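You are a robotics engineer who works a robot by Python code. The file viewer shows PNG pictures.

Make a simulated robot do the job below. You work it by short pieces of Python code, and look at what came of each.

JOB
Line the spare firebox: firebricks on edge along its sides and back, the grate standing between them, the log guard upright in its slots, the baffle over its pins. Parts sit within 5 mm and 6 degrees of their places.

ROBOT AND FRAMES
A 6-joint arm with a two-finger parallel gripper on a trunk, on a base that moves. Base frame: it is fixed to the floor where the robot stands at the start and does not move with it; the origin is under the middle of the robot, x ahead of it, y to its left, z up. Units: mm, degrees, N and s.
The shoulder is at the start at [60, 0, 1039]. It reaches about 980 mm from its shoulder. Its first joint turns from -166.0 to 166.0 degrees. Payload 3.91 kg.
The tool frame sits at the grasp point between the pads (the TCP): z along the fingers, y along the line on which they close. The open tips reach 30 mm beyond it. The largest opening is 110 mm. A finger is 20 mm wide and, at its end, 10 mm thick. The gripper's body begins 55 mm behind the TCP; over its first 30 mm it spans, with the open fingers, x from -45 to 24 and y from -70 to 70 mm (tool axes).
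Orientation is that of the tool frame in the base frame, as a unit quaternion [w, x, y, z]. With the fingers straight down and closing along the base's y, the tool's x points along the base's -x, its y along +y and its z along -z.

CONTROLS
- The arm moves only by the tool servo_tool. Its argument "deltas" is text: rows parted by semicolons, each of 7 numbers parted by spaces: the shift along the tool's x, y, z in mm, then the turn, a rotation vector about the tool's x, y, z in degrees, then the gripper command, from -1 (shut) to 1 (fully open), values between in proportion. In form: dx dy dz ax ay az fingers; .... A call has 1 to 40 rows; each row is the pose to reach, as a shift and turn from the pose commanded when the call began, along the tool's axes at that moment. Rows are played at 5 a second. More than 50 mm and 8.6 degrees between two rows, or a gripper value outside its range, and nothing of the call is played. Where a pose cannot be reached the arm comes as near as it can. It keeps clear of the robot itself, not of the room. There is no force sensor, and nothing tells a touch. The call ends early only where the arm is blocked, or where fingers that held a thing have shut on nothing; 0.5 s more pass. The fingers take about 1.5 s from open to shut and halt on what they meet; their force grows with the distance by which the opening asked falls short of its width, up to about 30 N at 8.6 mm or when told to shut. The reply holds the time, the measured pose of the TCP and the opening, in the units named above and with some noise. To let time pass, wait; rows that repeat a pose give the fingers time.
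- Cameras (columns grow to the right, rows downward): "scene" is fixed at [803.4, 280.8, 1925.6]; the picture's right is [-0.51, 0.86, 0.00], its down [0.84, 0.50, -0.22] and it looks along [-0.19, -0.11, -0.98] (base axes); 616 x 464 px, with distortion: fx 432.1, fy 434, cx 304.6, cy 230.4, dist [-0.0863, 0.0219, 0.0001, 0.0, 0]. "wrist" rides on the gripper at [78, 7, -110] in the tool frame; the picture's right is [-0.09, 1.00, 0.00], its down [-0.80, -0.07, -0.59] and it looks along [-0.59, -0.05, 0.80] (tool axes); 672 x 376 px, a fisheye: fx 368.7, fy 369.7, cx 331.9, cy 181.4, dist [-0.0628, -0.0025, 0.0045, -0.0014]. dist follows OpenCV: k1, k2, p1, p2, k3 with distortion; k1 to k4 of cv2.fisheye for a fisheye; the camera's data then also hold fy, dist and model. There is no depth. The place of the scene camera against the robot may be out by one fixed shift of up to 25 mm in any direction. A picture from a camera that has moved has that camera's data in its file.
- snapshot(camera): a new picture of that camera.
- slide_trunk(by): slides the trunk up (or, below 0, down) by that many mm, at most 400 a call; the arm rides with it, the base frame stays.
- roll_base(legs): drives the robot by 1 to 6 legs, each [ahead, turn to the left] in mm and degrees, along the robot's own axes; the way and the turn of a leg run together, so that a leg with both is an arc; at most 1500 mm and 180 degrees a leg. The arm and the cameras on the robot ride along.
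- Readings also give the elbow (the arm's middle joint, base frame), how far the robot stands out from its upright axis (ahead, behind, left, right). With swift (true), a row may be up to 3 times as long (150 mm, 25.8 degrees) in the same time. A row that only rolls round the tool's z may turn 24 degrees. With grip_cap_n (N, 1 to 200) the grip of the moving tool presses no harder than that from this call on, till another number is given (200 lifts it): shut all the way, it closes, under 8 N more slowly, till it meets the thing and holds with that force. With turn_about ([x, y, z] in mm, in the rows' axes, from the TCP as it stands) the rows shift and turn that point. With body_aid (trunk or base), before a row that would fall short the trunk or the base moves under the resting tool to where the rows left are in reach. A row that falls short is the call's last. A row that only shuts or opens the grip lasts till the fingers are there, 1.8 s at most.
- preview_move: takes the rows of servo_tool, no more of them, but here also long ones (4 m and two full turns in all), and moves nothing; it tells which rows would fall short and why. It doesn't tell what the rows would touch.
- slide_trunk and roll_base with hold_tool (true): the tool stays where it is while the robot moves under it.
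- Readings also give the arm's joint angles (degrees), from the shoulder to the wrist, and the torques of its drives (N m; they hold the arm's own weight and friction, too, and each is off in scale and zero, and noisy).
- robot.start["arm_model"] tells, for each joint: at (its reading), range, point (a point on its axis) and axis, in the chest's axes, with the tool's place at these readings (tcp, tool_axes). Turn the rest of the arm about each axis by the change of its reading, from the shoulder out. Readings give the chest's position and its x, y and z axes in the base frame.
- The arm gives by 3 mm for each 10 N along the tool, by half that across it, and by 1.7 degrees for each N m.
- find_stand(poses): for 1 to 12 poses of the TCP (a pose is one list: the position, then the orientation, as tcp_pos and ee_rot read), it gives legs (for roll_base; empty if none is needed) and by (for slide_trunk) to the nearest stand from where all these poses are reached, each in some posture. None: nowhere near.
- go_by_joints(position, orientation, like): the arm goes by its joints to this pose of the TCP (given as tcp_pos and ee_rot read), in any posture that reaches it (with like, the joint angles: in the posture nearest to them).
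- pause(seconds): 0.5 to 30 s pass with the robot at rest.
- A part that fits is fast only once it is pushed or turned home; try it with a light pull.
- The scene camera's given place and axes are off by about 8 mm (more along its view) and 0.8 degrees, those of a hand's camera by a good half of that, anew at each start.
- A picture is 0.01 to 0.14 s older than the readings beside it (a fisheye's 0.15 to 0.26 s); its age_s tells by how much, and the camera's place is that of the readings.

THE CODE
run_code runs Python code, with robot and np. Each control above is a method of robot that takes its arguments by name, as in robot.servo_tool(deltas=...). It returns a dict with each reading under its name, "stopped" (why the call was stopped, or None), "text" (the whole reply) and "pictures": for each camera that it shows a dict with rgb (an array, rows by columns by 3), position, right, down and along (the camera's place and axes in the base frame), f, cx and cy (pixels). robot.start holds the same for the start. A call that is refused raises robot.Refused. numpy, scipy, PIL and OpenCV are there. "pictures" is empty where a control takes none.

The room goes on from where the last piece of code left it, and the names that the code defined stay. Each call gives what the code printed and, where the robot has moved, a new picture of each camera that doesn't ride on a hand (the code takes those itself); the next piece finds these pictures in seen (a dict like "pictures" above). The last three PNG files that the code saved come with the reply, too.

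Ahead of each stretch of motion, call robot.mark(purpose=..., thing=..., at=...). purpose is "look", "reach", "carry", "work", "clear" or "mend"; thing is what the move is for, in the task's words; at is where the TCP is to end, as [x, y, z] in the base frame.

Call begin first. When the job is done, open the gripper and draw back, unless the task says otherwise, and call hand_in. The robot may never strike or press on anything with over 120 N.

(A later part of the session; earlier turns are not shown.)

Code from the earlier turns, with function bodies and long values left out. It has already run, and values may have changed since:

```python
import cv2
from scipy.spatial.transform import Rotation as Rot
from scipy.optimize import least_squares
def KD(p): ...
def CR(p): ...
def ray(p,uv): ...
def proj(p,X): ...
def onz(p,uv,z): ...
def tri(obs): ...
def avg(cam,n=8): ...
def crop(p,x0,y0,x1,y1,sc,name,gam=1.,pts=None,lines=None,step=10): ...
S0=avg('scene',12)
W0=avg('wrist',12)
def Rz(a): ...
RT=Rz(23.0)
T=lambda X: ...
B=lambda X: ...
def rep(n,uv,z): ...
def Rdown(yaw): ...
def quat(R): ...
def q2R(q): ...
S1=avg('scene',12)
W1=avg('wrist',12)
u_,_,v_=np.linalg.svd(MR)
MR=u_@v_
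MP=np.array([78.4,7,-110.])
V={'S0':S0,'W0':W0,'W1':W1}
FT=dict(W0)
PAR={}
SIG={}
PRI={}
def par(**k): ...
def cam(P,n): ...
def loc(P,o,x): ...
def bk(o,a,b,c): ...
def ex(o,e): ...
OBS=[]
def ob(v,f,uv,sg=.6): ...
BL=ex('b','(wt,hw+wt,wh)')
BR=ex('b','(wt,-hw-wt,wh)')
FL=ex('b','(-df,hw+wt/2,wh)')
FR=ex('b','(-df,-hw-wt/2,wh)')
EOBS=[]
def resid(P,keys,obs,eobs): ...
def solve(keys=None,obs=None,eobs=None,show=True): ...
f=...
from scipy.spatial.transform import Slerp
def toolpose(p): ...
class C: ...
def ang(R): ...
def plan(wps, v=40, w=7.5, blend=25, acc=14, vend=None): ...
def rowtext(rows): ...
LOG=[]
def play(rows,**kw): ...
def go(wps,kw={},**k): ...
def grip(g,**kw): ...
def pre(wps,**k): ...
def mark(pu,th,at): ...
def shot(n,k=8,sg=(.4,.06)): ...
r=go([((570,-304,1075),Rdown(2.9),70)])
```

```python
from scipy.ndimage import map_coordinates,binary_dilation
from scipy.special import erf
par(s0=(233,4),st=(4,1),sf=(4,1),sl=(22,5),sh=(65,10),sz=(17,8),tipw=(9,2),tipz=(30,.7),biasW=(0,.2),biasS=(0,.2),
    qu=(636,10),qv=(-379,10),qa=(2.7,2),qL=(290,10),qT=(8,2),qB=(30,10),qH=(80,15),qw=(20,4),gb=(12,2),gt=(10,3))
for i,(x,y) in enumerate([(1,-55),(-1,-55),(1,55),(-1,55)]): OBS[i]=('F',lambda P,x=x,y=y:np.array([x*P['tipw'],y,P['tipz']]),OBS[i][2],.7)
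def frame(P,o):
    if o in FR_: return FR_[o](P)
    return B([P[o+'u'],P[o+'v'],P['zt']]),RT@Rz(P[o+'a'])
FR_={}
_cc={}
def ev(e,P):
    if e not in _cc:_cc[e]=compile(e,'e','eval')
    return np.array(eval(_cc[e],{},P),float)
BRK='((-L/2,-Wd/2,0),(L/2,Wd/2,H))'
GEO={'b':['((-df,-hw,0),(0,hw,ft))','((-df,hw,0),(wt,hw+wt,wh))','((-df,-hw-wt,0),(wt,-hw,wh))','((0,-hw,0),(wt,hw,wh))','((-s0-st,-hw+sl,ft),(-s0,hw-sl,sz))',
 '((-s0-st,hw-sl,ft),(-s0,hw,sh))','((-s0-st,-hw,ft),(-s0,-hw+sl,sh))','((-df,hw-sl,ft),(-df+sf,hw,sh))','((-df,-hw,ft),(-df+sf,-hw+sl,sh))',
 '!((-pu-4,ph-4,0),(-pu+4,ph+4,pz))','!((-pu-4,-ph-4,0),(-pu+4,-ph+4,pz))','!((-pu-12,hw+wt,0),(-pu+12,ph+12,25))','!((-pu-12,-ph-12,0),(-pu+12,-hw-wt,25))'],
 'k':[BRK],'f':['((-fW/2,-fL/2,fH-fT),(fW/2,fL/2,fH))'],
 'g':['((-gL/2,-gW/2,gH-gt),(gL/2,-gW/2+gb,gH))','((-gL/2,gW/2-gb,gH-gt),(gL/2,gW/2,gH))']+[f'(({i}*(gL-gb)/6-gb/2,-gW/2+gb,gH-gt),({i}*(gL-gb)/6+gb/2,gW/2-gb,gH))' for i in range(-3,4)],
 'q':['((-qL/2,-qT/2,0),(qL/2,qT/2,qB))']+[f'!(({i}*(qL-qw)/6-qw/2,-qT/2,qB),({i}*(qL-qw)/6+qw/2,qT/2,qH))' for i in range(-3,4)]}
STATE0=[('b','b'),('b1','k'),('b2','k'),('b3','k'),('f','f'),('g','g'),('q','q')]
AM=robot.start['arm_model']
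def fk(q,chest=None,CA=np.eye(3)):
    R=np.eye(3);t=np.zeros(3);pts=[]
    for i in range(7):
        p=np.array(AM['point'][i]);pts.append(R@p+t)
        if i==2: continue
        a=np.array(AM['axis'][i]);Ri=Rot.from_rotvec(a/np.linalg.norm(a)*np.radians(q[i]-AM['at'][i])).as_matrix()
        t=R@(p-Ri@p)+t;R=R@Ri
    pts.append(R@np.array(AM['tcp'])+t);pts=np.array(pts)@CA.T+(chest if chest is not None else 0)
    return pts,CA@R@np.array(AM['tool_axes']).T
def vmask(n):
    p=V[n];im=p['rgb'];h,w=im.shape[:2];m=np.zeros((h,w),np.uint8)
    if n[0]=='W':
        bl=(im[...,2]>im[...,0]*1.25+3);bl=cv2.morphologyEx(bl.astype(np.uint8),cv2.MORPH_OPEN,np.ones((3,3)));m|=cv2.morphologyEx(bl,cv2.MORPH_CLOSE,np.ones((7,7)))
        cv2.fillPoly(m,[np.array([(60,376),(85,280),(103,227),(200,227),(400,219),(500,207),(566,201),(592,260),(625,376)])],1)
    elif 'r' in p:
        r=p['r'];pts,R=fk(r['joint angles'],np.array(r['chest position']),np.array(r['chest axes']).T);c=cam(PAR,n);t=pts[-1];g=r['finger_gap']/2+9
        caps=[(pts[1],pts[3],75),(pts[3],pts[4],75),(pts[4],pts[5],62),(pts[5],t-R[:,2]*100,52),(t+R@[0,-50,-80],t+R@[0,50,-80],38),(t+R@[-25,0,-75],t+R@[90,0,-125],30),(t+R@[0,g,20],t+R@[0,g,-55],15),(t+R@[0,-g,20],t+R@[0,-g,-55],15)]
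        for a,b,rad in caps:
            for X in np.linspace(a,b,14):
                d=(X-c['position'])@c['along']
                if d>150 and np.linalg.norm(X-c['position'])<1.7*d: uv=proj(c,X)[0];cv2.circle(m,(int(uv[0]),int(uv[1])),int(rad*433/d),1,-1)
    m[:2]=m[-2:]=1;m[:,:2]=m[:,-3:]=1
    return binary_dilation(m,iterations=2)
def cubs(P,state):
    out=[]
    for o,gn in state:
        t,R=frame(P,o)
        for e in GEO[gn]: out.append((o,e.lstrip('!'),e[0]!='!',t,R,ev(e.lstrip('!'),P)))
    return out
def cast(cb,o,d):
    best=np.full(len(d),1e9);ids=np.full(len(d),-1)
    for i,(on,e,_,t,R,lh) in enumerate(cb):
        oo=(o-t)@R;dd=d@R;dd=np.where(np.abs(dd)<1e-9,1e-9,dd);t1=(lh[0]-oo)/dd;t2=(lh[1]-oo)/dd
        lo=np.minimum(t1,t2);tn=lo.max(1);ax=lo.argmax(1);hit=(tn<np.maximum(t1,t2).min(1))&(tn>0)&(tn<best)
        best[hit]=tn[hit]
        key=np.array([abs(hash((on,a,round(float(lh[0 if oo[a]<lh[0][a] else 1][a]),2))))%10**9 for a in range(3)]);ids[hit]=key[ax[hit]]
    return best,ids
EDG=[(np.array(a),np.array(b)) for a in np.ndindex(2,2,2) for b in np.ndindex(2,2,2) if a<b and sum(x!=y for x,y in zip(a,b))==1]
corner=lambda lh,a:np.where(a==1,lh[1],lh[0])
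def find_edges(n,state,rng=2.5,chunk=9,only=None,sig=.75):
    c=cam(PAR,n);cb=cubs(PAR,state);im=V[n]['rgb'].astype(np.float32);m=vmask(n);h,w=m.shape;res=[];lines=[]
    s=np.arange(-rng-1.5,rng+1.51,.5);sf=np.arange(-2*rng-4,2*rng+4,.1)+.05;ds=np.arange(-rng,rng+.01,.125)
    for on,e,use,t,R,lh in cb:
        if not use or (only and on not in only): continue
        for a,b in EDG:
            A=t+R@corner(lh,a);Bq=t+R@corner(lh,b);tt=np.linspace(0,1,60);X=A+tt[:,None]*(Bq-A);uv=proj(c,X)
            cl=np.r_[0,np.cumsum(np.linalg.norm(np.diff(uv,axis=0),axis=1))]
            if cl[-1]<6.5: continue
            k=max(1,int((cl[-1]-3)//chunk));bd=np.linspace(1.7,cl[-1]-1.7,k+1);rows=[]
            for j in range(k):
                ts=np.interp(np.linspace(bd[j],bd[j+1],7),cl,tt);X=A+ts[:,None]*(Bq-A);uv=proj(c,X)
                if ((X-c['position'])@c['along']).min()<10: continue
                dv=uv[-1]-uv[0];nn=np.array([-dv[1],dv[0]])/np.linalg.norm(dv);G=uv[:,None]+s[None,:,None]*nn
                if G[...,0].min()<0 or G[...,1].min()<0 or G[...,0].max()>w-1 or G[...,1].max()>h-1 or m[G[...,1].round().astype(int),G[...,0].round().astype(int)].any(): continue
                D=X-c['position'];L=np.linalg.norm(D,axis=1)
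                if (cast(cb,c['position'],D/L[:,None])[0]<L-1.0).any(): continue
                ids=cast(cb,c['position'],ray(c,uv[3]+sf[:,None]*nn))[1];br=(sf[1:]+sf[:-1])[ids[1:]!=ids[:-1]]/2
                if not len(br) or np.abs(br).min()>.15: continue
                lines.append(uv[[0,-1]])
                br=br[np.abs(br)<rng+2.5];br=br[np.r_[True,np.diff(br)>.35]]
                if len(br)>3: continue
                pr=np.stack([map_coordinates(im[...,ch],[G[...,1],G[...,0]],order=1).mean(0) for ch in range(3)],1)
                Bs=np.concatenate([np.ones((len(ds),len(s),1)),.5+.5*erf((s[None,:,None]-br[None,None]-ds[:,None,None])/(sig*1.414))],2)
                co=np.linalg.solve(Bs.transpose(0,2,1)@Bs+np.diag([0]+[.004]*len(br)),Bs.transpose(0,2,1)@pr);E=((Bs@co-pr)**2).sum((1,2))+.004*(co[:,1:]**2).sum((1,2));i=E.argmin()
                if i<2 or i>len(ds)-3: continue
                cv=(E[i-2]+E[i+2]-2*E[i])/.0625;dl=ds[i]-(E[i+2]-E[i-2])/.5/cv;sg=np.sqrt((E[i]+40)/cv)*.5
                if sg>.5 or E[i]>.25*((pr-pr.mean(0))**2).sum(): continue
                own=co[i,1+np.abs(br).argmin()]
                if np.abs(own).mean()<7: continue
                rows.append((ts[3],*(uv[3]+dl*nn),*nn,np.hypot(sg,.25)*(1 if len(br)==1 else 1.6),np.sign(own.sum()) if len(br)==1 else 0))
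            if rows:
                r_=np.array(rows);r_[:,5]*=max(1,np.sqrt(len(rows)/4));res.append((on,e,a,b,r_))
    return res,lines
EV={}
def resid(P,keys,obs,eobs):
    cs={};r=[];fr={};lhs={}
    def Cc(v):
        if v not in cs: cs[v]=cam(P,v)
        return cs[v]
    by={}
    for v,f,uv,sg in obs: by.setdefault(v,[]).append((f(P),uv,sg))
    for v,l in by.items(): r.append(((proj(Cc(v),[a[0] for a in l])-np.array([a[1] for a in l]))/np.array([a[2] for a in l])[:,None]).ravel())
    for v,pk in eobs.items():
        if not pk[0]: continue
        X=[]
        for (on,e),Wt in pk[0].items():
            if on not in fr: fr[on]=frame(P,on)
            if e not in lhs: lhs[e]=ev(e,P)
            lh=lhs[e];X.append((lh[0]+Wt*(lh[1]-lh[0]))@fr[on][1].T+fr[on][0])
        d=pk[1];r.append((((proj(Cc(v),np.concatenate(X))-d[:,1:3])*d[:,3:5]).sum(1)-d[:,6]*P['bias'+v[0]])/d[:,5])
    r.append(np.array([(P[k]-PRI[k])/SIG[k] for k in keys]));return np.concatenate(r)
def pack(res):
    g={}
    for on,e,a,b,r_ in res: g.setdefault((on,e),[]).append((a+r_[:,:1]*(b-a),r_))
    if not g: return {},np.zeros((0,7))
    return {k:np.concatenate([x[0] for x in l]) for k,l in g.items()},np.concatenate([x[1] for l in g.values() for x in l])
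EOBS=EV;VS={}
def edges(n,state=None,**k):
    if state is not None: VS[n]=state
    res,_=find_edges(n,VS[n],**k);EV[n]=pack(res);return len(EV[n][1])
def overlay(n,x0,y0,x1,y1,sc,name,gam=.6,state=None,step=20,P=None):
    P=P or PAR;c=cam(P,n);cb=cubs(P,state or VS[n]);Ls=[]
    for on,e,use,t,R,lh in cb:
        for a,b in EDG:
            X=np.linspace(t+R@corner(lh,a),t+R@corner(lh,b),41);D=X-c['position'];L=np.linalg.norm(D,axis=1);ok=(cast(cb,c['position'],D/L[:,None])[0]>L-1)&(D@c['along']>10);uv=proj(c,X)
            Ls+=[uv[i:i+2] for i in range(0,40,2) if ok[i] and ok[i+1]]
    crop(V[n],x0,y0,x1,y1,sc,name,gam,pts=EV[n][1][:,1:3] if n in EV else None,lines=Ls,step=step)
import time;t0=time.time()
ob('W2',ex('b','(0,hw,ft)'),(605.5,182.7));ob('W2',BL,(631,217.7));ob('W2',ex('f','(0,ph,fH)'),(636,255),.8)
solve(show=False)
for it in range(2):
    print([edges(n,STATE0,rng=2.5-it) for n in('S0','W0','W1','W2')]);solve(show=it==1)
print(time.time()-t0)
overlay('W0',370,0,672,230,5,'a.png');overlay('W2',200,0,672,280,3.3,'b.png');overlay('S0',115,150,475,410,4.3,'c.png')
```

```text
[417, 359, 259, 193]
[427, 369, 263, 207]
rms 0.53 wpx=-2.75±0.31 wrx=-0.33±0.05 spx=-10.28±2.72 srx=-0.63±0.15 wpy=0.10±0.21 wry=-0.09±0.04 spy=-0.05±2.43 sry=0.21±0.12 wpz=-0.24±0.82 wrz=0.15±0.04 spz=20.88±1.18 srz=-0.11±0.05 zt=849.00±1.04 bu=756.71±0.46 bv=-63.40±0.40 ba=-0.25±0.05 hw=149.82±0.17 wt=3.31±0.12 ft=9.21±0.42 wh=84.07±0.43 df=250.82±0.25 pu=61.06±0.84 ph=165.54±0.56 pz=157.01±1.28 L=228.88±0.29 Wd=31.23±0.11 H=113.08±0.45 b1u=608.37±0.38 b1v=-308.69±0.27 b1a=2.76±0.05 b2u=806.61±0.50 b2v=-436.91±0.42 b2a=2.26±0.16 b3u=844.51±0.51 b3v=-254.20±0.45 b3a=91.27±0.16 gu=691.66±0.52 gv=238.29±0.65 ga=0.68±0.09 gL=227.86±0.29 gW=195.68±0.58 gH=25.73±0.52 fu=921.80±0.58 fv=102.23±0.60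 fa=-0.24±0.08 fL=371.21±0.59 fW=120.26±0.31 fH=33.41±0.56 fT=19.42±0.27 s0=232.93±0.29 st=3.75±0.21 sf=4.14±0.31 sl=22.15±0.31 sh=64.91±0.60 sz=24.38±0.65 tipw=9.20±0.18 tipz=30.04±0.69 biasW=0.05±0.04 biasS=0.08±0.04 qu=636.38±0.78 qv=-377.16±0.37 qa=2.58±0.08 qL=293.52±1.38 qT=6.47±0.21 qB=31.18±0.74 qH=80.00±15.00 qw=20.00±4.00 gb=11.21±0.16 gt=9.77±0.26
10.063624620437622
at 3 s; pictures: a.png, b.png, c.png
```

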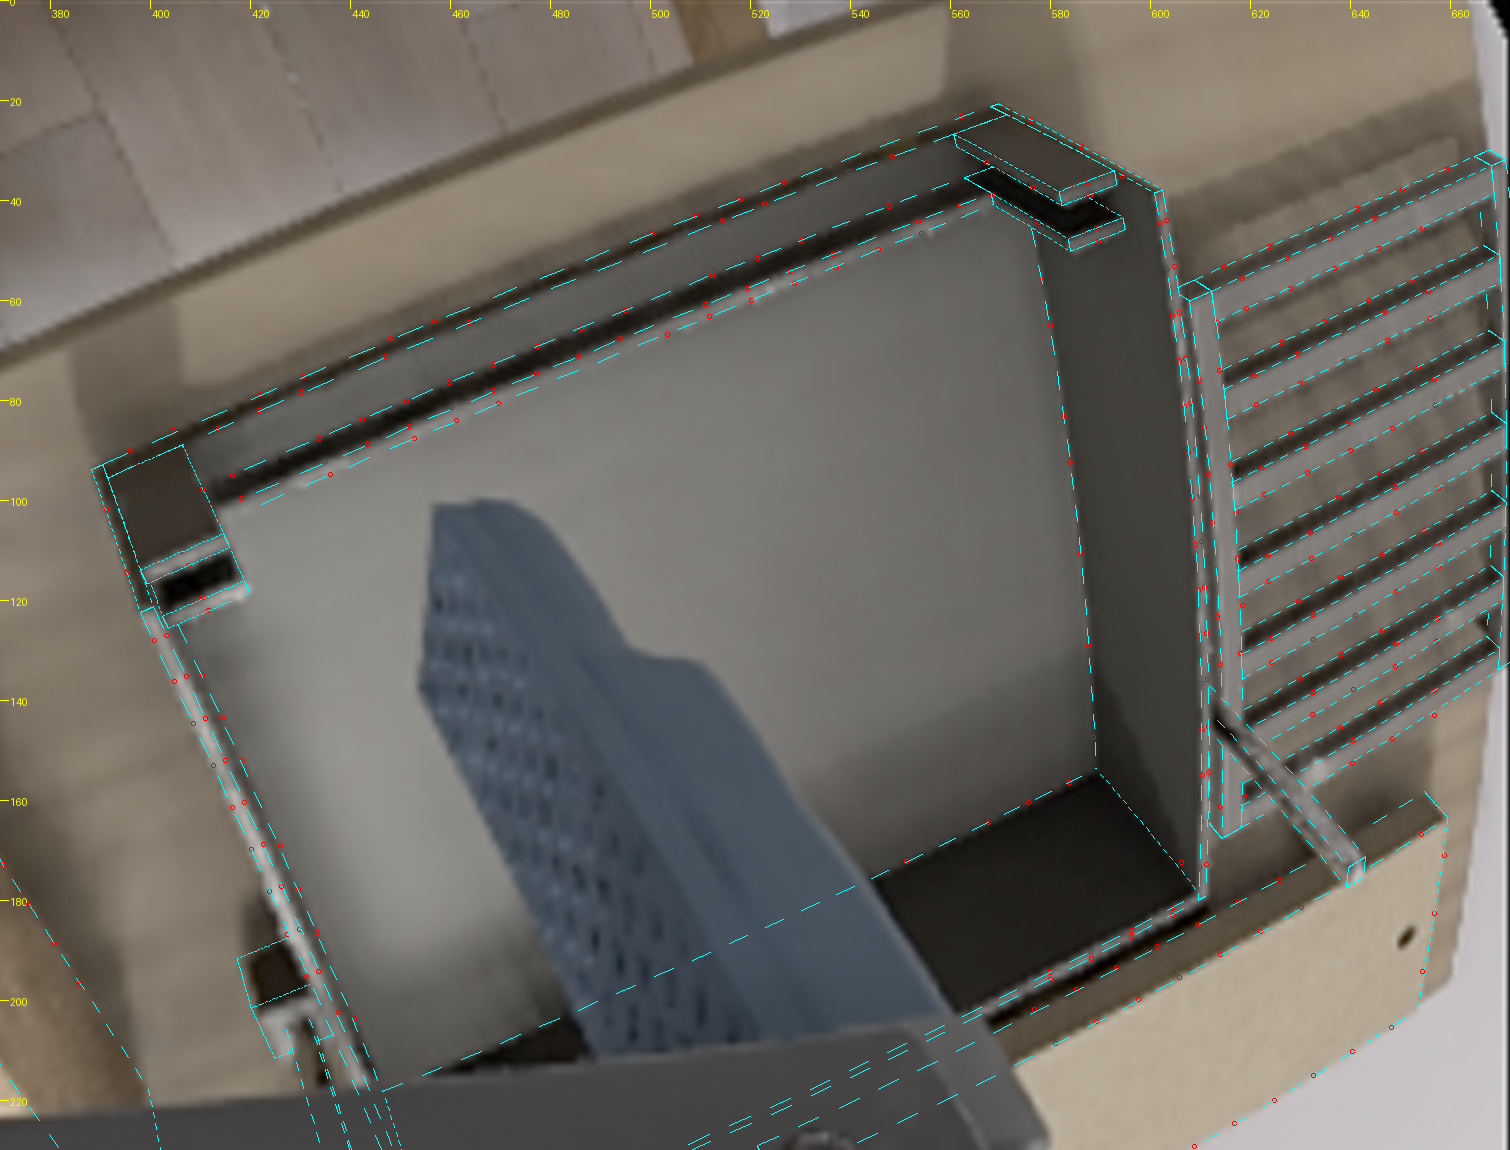

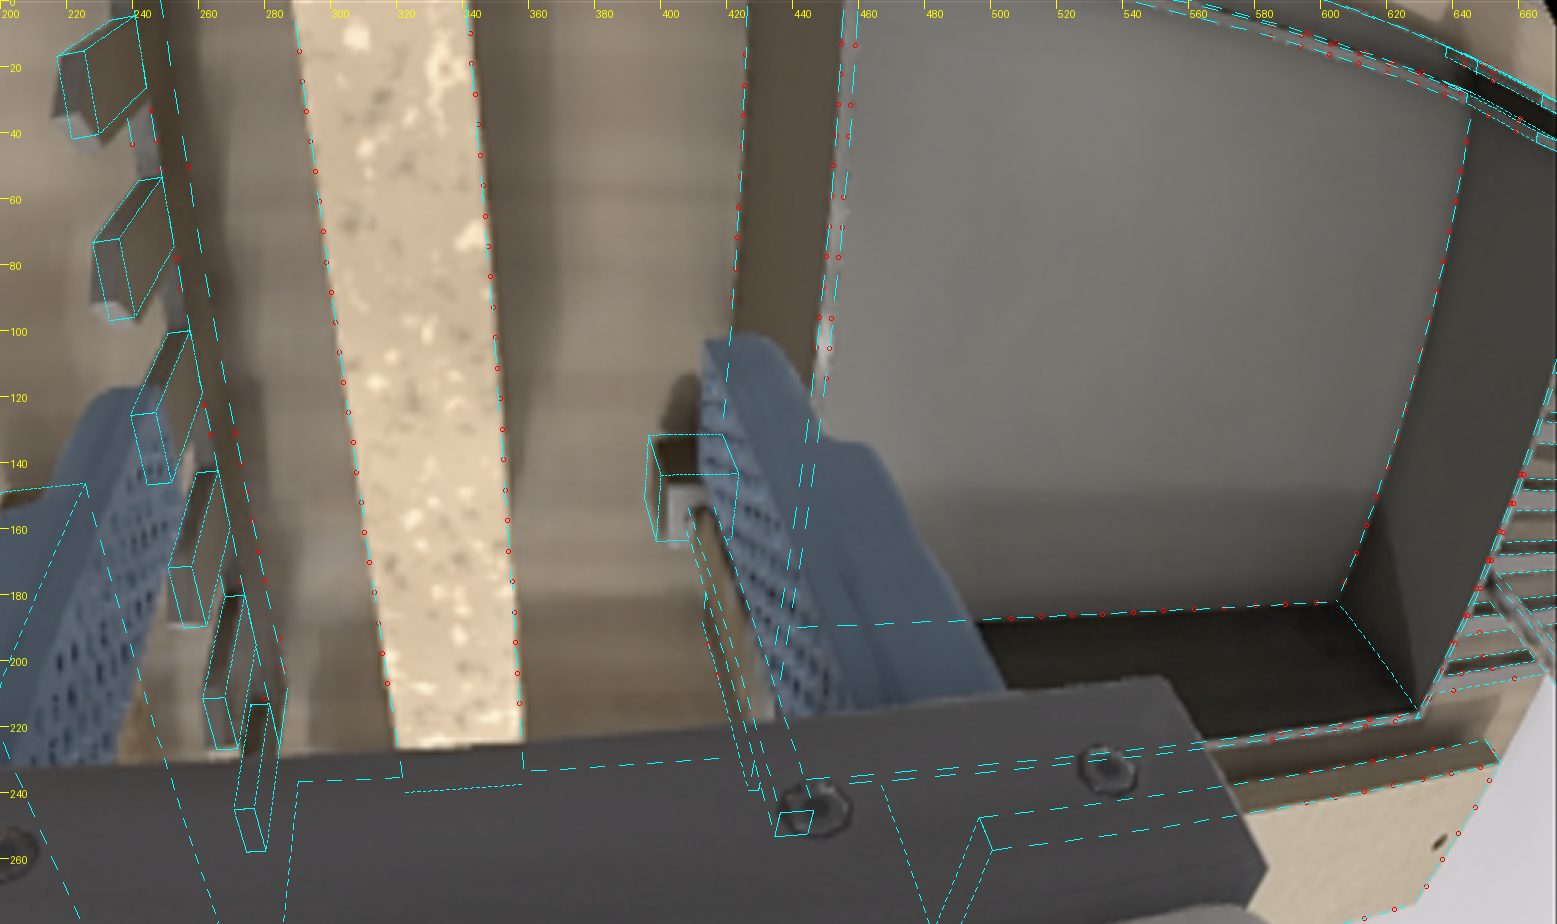

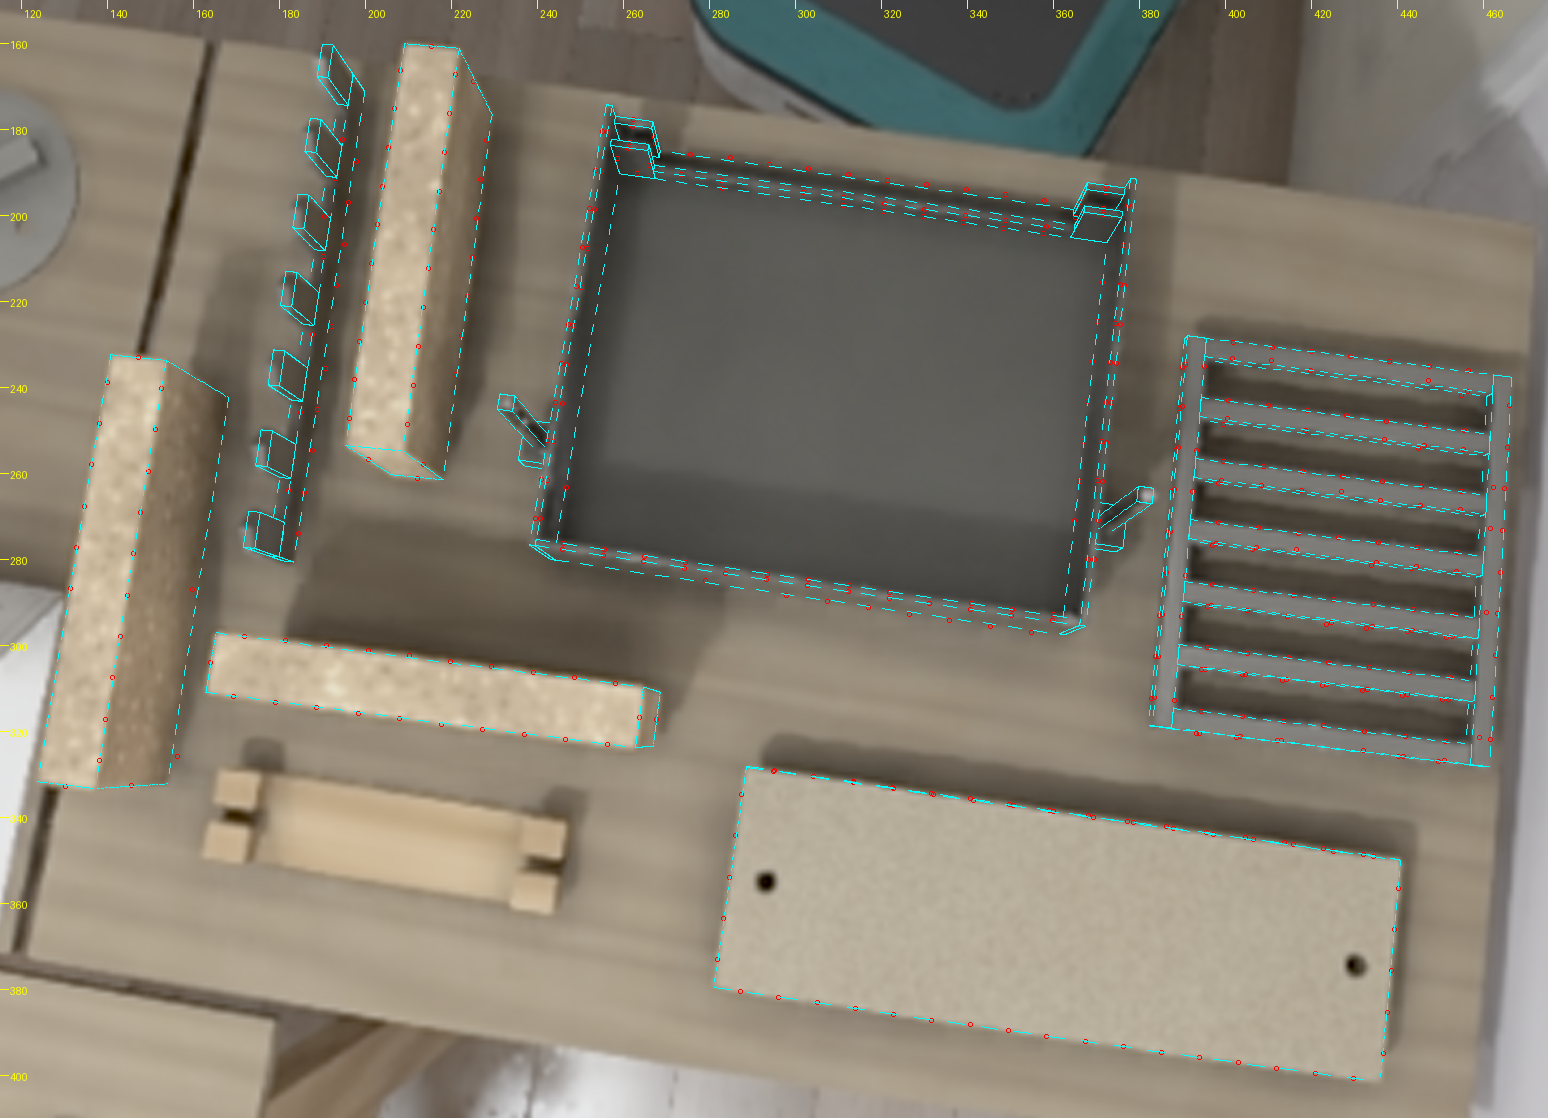

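```python
SIG['ft']=10
for n in('W0','W1'):
    for a in 'xyz': par(**{n+'p'+a:(0,.4),n+'r'+a:(0,.06)})
solve()
def comp(wps):
    l=LOG[-1];dp=T(l['tp']-C.p);dR=l['tR']@C.R.T
    return [(np.array(a[0],float)-dp,dR.T@a[1],*a[2:]) for a in wps]
P=PAR;top=P['zt']+P['H']
r=go(comp([((P['b1u'],P['b1v'],top+55),Rdown(P['b1a']),58),((P['b1u'],P['b1v'],top-3),Rdown(P['b1a']),58,25)]))
shot('W3');print(edges('W3',STATE0));solve();overlay('W3',0,0,672,290,2.4,'a.png',step=50)
crop(V['W3'],560,150,672,300,9,'b.png',0.6)
print({k:round(v,2) for k,v in PAR.items() if k[0]=='W' and k[1].isdigit()})
```

```text
rms 0.49 wpx=-2.91±0.33 wrx=-0.28±0.07 spx=-12.14±2.94 srx=-0.70±0.16 wpy=0.02±0.29 wry=-0.05±0.09 spy=-3.20±2.78 sry=0.32±0.13 wpz=-0.24±0.82 wrz=0.12±0.10 spz=18.81±2.48 srz=-0.16±0.13 zt=849.40±1.73 bu=754.95±1.27 bv=-63.18±0.93 ba=-0.19±0.13 hw=149.46±0.49 wt=3.31±0.12 ft=9.38±0.41 wh=84.00±0.50 df=250.06±0.81 pu=60.94±0.86 ph=165.32±0.76 pz=156.90±1.37 L=227.94±0.76 Wd=31.14±0.14 H=112.99±0.58 b1u=607.34±0.78 b1v=-308.03±0.47 b1a=2.83±0.13 b2u=804.77±1.40 b2v=-435.61±1.01 b2a=2.24±0.20 b3u=842.54±1.47 b3v=-253.55±0.91 b3a=91.27±0.20 gu=689.89±1.49 gv=237.93±1.75 ga=0.75±0.15 gL=227.41±0.78 gW=195.39±0.86 gH=25.65±0.54 fu=919.62±1.90 fv=102.27±1.55 fa=-0.23±0.14 fL=370.84±1.34 fW=120.00±0.49 fH=33.11±0.58 fT=19.35±0.27 s0=232.21±0.79 st=3.73±0.21 sf=4.13±0.31 sl=22.04±0.32 sh=65.06±0.63 sz=24.52±0.65 tipw=9.19±0.18 tipz=30.04±0.69 biasW=0.04±0.04 biasS=0.09±0.04 qu=635.09±1.16 qv=-376.23±0.66 qa=2.68±0.15 qL=292.13±1.68 qT=6.43±0.21 qB=31.07±0.74 qH=80.00±15.00 qw=20.00±4.00 gb=11.20±0.16 gt=9.80±0.26
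t 5.0 cmd [ 607.34 -308.06  961.23] [-0.21 -0.31  2.81] | cam-cmd [ 0.15 -0.55  1.41] [ 0.06 -0.08  0.09] | tcp-cmd [ 0.65 -0.2   0.77] [-0.08  0.01  0.07] gap 58.2 
   q [6.0, 18.6, 0.0, 117.3, -0.1, 43.8, -31.7] tq [0.02, -16.59, 0.08, -5.94, 0.04, -0.14, 0.06] chest [173.3, -1.5, 1038.2]
140
rms 0.56 wpx=-3.10±0.32 wrx=-0.22±0.07 spx=-11.27±2.82 srx=-0.71±0.15 wpy=0.21±0.27 wry=-0.12±0.08 spy=-3.75±2.61 sry=0.35±0.13 wpz=-0.29±0.82 wrz=0.15±0.10 spz=19.21±1.90 srz=-0.11±0.12 zt=848.90±1.12 bu=755.33±0.91 bv=-63.46±0.69 ba=-0.25±0.12 hw=149.41±0.30 wt=3.55±0.10 ft=9.55±0.29 wh=84.47±0.32 df=250.01±0.52 pu=60.78±0.84 ph=165.42±0.64 pz=157.28±1.28 L=228.02±0.51 Wd=31.13±0.11 H=113.27±0.44 b1u=607.54±0.58 b1v=-308.39±0.39 b1a=2.71±0.12 b2u=805.01±0.95 b2v=-436.22±0.80 b2a=2.27±0.20 b3u=842.91±0.98 b3v=-254.19±0.79 b3a=91.20±0.19 gu=690.72±1.25 gv=237.87±1.15 ga=0.68±0.14 gL=227.46±0.54 gW=195.49±0.70 gH=25.93±0.42 fu=920.45±1.37 fv=101.83±1.12 fa=-0.31±0.13 fL=371.07±0.92 fW=120.04±0.39 fH=33.43±0.45 fT=19.37±0.26 s0=232.18±0.51 st=3.75±0.21 sf=4.10±0.31 sl=21.98±0.31 sh=65.39±0.54 sz=24.83±0.58 tipw=9.19±0.18 tipz=30.03±0.69 biasW=0.09±0.03 biasS=0.10±0.04 qu=634.79±0.96 qv=-376.33±0.50 qa=2.58±0.14 qL=291.94±1.47 qT=6.51±0.13 qB=32.68±0.61 qH=80.00±15.00 qw=20.00±4.00 gb=11.13±0.16 gt=9.79±0.26
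{'W2px': 0.41, 'W2rx': -0.05, 'W2py': -0.74, 'W2ry': 0.05, 'W2pz': 1.41, 'W2rz': 0.11, 'W0px': -0.2, 'W0rx': -0.06, 'W0py': 0.03, 'W0ry': 0.03, 'W0pz': -0.07, 'W0rz': -0.04, 'W1px': 0.18, 'W1rx': 0.04, 'W1py': 0.2, 'W1ry': -0.02, 'W1pz': -0.49, 'W1rz': 0.01, 'W3px': -0.35, 'W3rx': 0.07, 'W3py': 0.27, 'W3ry': -0.07, 'W3pz': -0.11, 'W3rz': -0.05}
at 5 s; pictures: scene, a.png, b.png
```

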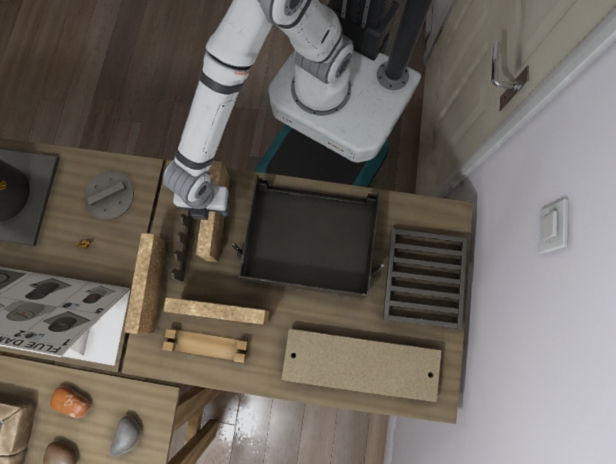

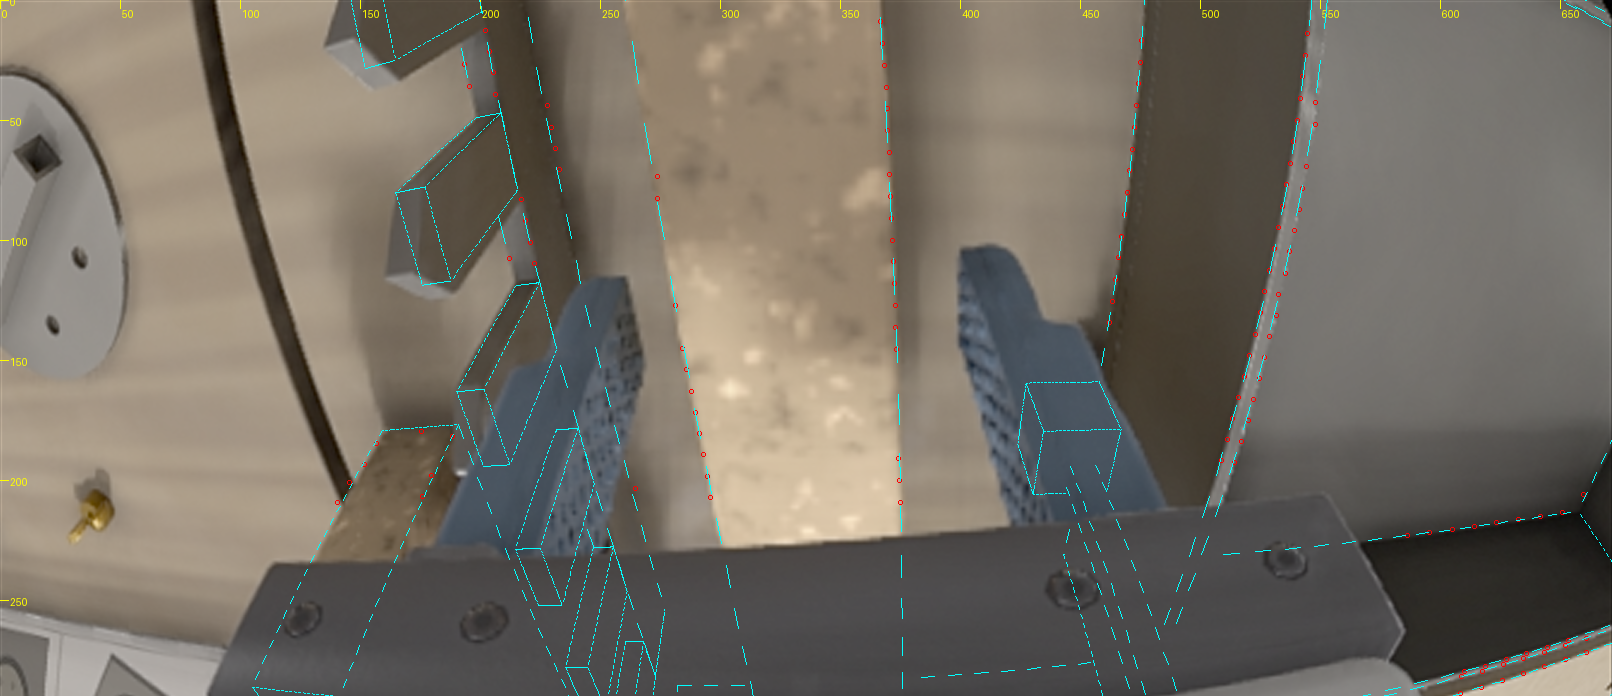

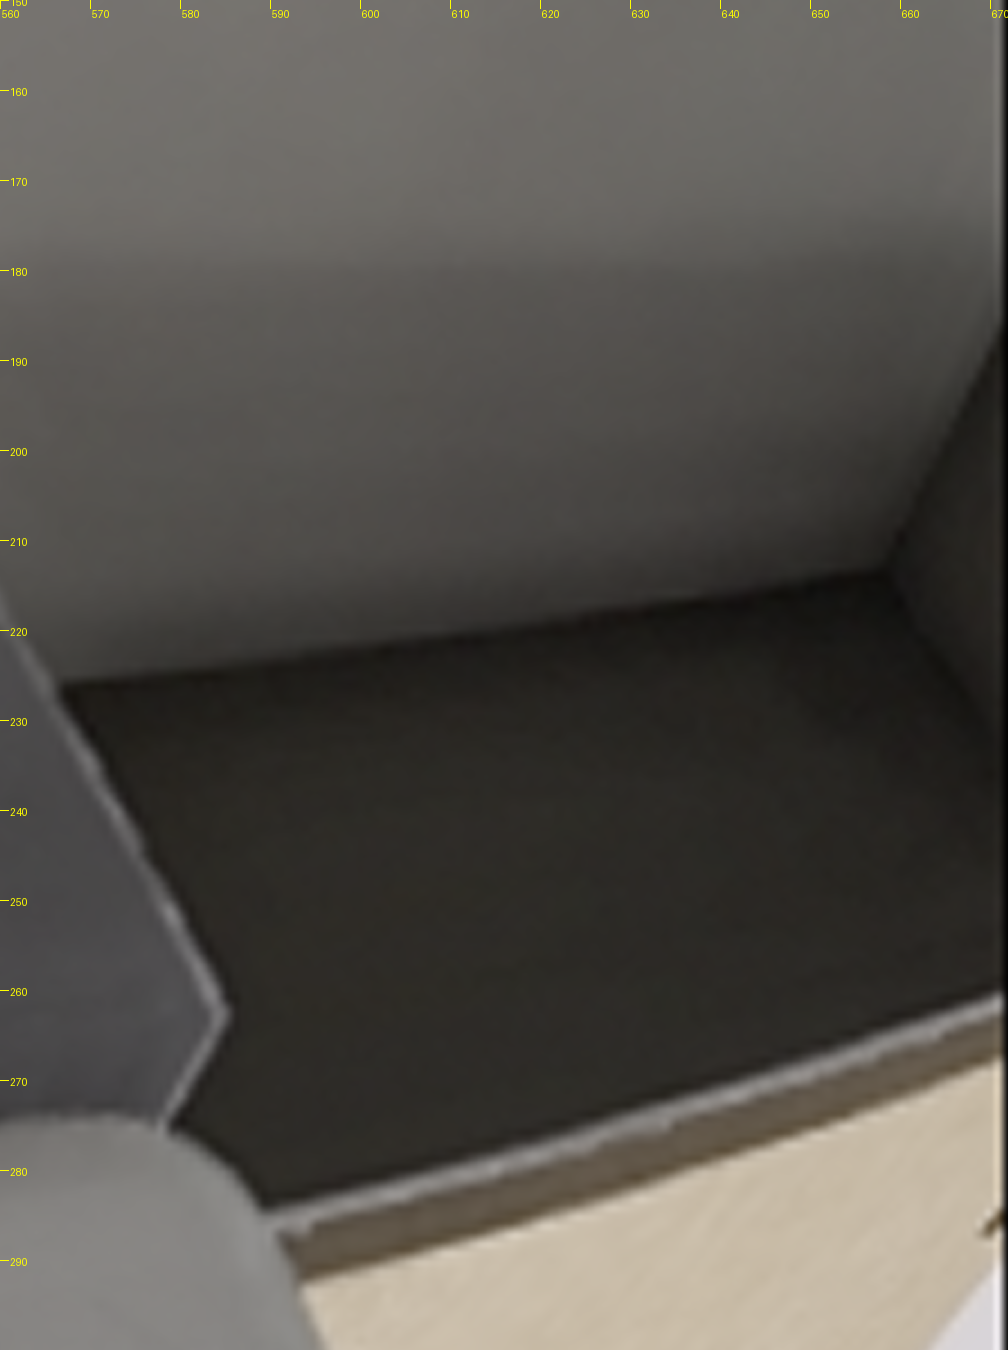

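```python
r=grip(0)
for l in LOG:
    rr=l['r'];pts,R=fk(rr['joint angles'],np.array([173.3,-.6,1038.8]))
    print('fk-cmd',T(pts[-1]-l['cp']),T(np.degrees(Rot.from_matrix(R@l['cR'].T).as_rotvec())))
shot('W4',sg=(.8,.12))
for k in SIG:
    if k[0]=='W' and k[1].isdigit(): SIG[k]=.8 if k[-2]=='p' else .12
print(edges('W4',STATE0,only=['b','b2','f','q']));solve()
def truetool(n,P=None):
    P=P or PAR;c=cam(P,n);R=CR(c)@Rot.from_rotvec(np.radians([P['wrx'],P['wry'],P['wrz']])).as_matrix().T@MR.T
    return c['position']-R@(MP+[P['wpx'],P['wpy'],P['wpz']]),R
def devs(n):
    p,R=truetool(n);return T(p-V[n]['cp']),T(np.degrees(Rot.from_matrix(R@V[n]['cR'].T).as_rotvec()))
for n in('W2','W3','W4'):print(n,*devs(n))
overlay('W4',0,0,672,290,2.4,'a.png',step=50)
```

```text
t 5.9 cmd [ 607.34 -308.06  961.23] [-0.21 -0.31  2.81] | cam-cmd [ 0.12 -0.29  0.79] [0.06 0.01 0.01] | tcp-cmd [ 1.9  -0.84  0.67] [ 0.04 -0.01  0.07] gap 32.0 
   q [6.0, 18.7, 0.0, 117.3, 0.0, 43.7, -31.8] tq [-0.31, -17.73, -0.02, -5.69, -0.1, 0.47, 0.12] chest [173.8, -1.5, 1038.2]
fk-cmd [ 0.65 -1.74 -1.68] [0.2  0.34 0.01]
fk-cmd [-0.19 -1.6   0.38] [ 0.    0.07 -0.03]
fk-cmd [ 0.12 -1.5  -0.4 ] [ 0.06  0.04 -0.  ]
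112
rms 0.58 wpx=-3.21±0.34 wrx=-0.19±0.08 spx=-11.49±2.88 srx=-0.72±0.15 wpy=0.20±0.33 wry=-0.12±0.10 spy=-4.57±2.71 sry=0.38±0.13 wpz=-0.28±0.82 wrz=0.16±0.11 spz=18.67±2.49 srz=-0.11±0.14 zt=849.00±1.30 bu=754.96±1.13 bv=-63.56±0.91 ba=-0.24±0.14 hw=149.24±0.42 wt=3.67±0.08 ft=9.56±0.24 wh=84.49±0.32 df=249.75±0.71 pu=60.65±0.85 ph=165.38±0.72 pz=157.10±1.31 L=227.82±0.68 Wd=31.13±0.13 H=113.13±0.46 b1u=607.44±0.69 b1v=-308.36±0.50 b1a=2.71±0.15 b2u=804.79±1.18 b2v=-436.07±0.96 b2a=2.34±0.21 b3u=842.59±1.23 b3v=-254.20±0.93 b3a=91.18±0.21 gu=690.48±1.53 gv=237.66±1.59 ga=0.69±0.16 gL=227.36±0.71 gW=195.43±0.80 gH=25.81±0.39 fu=920.12±1.72 fv=101.70±1.49 fa=-0.31±0.16 fL=371.00±1.19 fW=119.96±0.45 fH=33.25±0.40 fT=19.32±0.26 s0=231.92±0.68 st=3.76±0.21 sf=4.10±0.31 sl=21.92±0.31 sh=65.31±0.54 sz=24.79±0.56 tipw=9.18±0.18 tipz=30.04±0.69 biasW=0.10±0.03 biasS=0.10±0.04 qu=634.35±1.03 qv=-376.02±0.62 qa=2.56±0.16 qL=291.44±1.54 qT=6.50±0.10 qB=33.49±0.55 qH=80.00±15.00 qw=20.00±4.00 gb=11.11±0.16 gt=9.79±0.26
W2 [ 0.25 -0.73 -0.48] [ 0.34  0.27 -0.02]
W3 [-0.28 -0.29  1.31] [-0.05 -0.    0.09]
W4 [ 0.1  -0.33  0.69] [ 0.08  0.02 -0.  ]
at 6 s; pictures: scene, a.png
```

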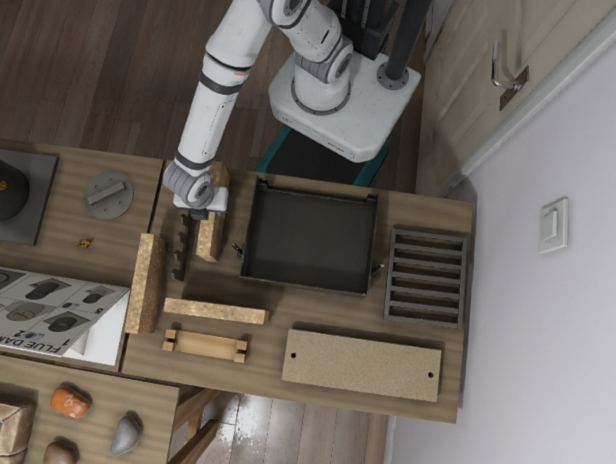

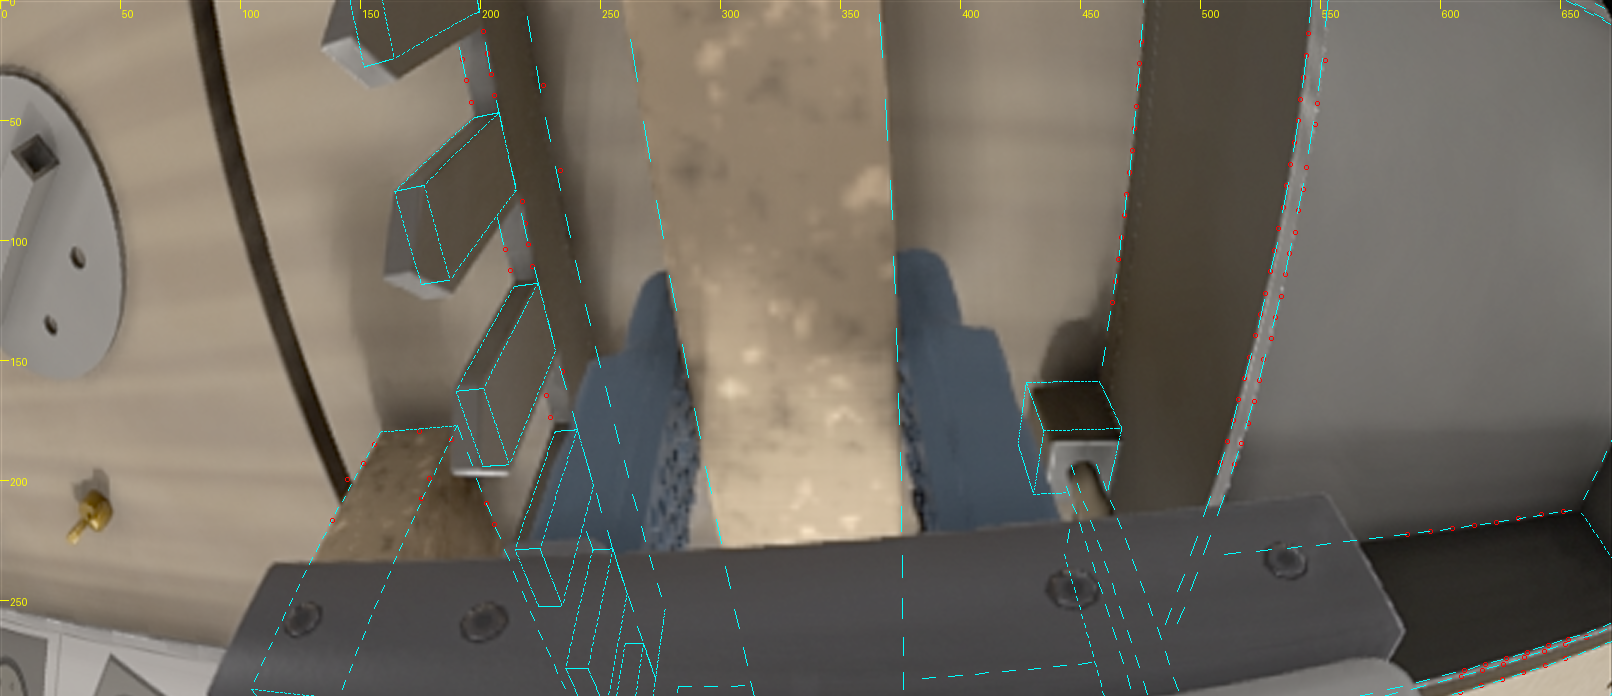

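```python
def attach(h,o,wn,sg=(.7,.5,1,.5,.7,.5)):
    p,R=truetool(wn);t,Ro=frame(PAR,o);x=R.T@(t-p);R0=R.T@Ro
    HELD[h]=(x,R0)
    for a,s_ in zip(['x','y','z','rx','ry','rz'],sg): par(**{h+a:(0,s_)})
    print('in hand',x)
HELD={}
def inhand(h,P=None):
    P=P or PAR;x,R0=HELD[h];D=Rot.from_rotvec(np.radians([P[h+'rx'],P[h+'ry'],P[h+'rz']])).as_matrix();pv=np.array([0,0,15.])
    return D@(x-pv)+pv+[P[h+'x'],P[h+'y'],P[h+'z']],D@R0
def heldin(h,wn):
    def f(P):
        p,R=truetool(wn,P);x,Ro=inhand(h,P);return p+R@x,R@Ro
    FR_[h+wn]=f;return h+wn
def tgt(h,x,yaw=0,g=0,v=None,Rl=np.eye(3)):  # object origin at x in box frame
    t,Rb=frame(PAR,'b');xh,Rh=inhand(h);R=Rb@Rl@Rz(yaw)@Rh.T;w=(T(t+Rb@np.array(x,float)-R@xh),R,g)
    return w+(v,) if v else w
def inbox(o):
    t,Rb=frame(PAR,'b');p,R=frame(PAR,o);M=Rb.T@R;y=np.degrees(np.arctan2(M[1,0]-M[0,1],M[0,0]+M[1,1]))
    return Rb.T@(p-t),np.r_[np.degrees(Rot.from_matrix(M@Rz(-y)).as_rotvec())[:2],y]
def both(k):
    shot(f'W{k}',sg=(.8,.12));shot(f'S{k}');V[f'S{k}']['r']=LOG[-1]['r']
def vk(k): return [f'W{k}{a}{b}' for a in 'pr' for b in 'xyz']
def hk(h): return [h+a for a in['x','y','z','rx','ry','rz']]
def local(k,state,keys,rngs=(2.5,1.5),show=True):
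    for rg in rngs:
        ne=[edges(f'{c}{k}',state,rng=rg) for c in 'WS'];solve(vk(k)+keys,[o for o in OBS if o[0] in(f'W{k}',f'S{k}')],{n:EV[n] for n in(f'W{k}',f'S{k}')},show=show and rg==rngs[-1])
    print('edges',ne,'dev',*devs(f'W{k}'))
attach('h1','b1','W4')
uc=-P['s0']/2;vs=P['hw']-16-1
w=tgt('h1',(uc-2,vs-3,97));mark('carry','left firebrick',tgt('h1',(uc,vs,9.5))[0])
p0=T(C.p)
r=go([(p0+[0,0,40],C.R,0,20),(p0+[0,0,192],C.R,0),(w[0]+[0,-40,95],w[1],0),w],blend=40,v=36,acc=10)
both(5);ST=[a for a in STATE0 if a[0]!='b1']
local(5,ST+[(heldin('h1','W5'),'k')],hk('h1'));print(inbox('h1W5'))
overlay('W5',0,0,672,290,2.4,'a.png',step=50);overlay('S5',220,130,480,330,6,'b.png')
```

```text
in hand [  0.56   0.31 112.91]
t 11.3 cmd [ 637.54   66.15 1058.92] [-0.14 -0.28 -0.15] | cam-cmd [-0.78 -1.34 -1.28] [-0.11  0.28 -0.15] | tcp-cmd [ 0.38 -1.9  -0.62] [-0.19  0.35 -0.26] gap 32.0 
   q [-43.3, 11.2, 0.0, 110.2, -0.4, 58.6, 20.8] tq [0.1, -24.16, 0.17, -12.31, 0.01, -0.04, 0.04] chest [174.4, 1.1, 1038.9]
rms 0.56 h1x=-0.70±0.56 h1y=-0.36±0.06 h1z=-0.04±0.32 h1rx=0.25±0.19 h1ry=1.95±0.43 h1rz=0.40±0.08
edges [514, 345] dev [0.02 0.42 0.57] [-0.19  0.21 -0.17]
(array([-120.98,  128.52,   97.69]), array([-0.43,  2.16, -0.58]))
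at 11 s; pictures: scene, a.png, b.png
```

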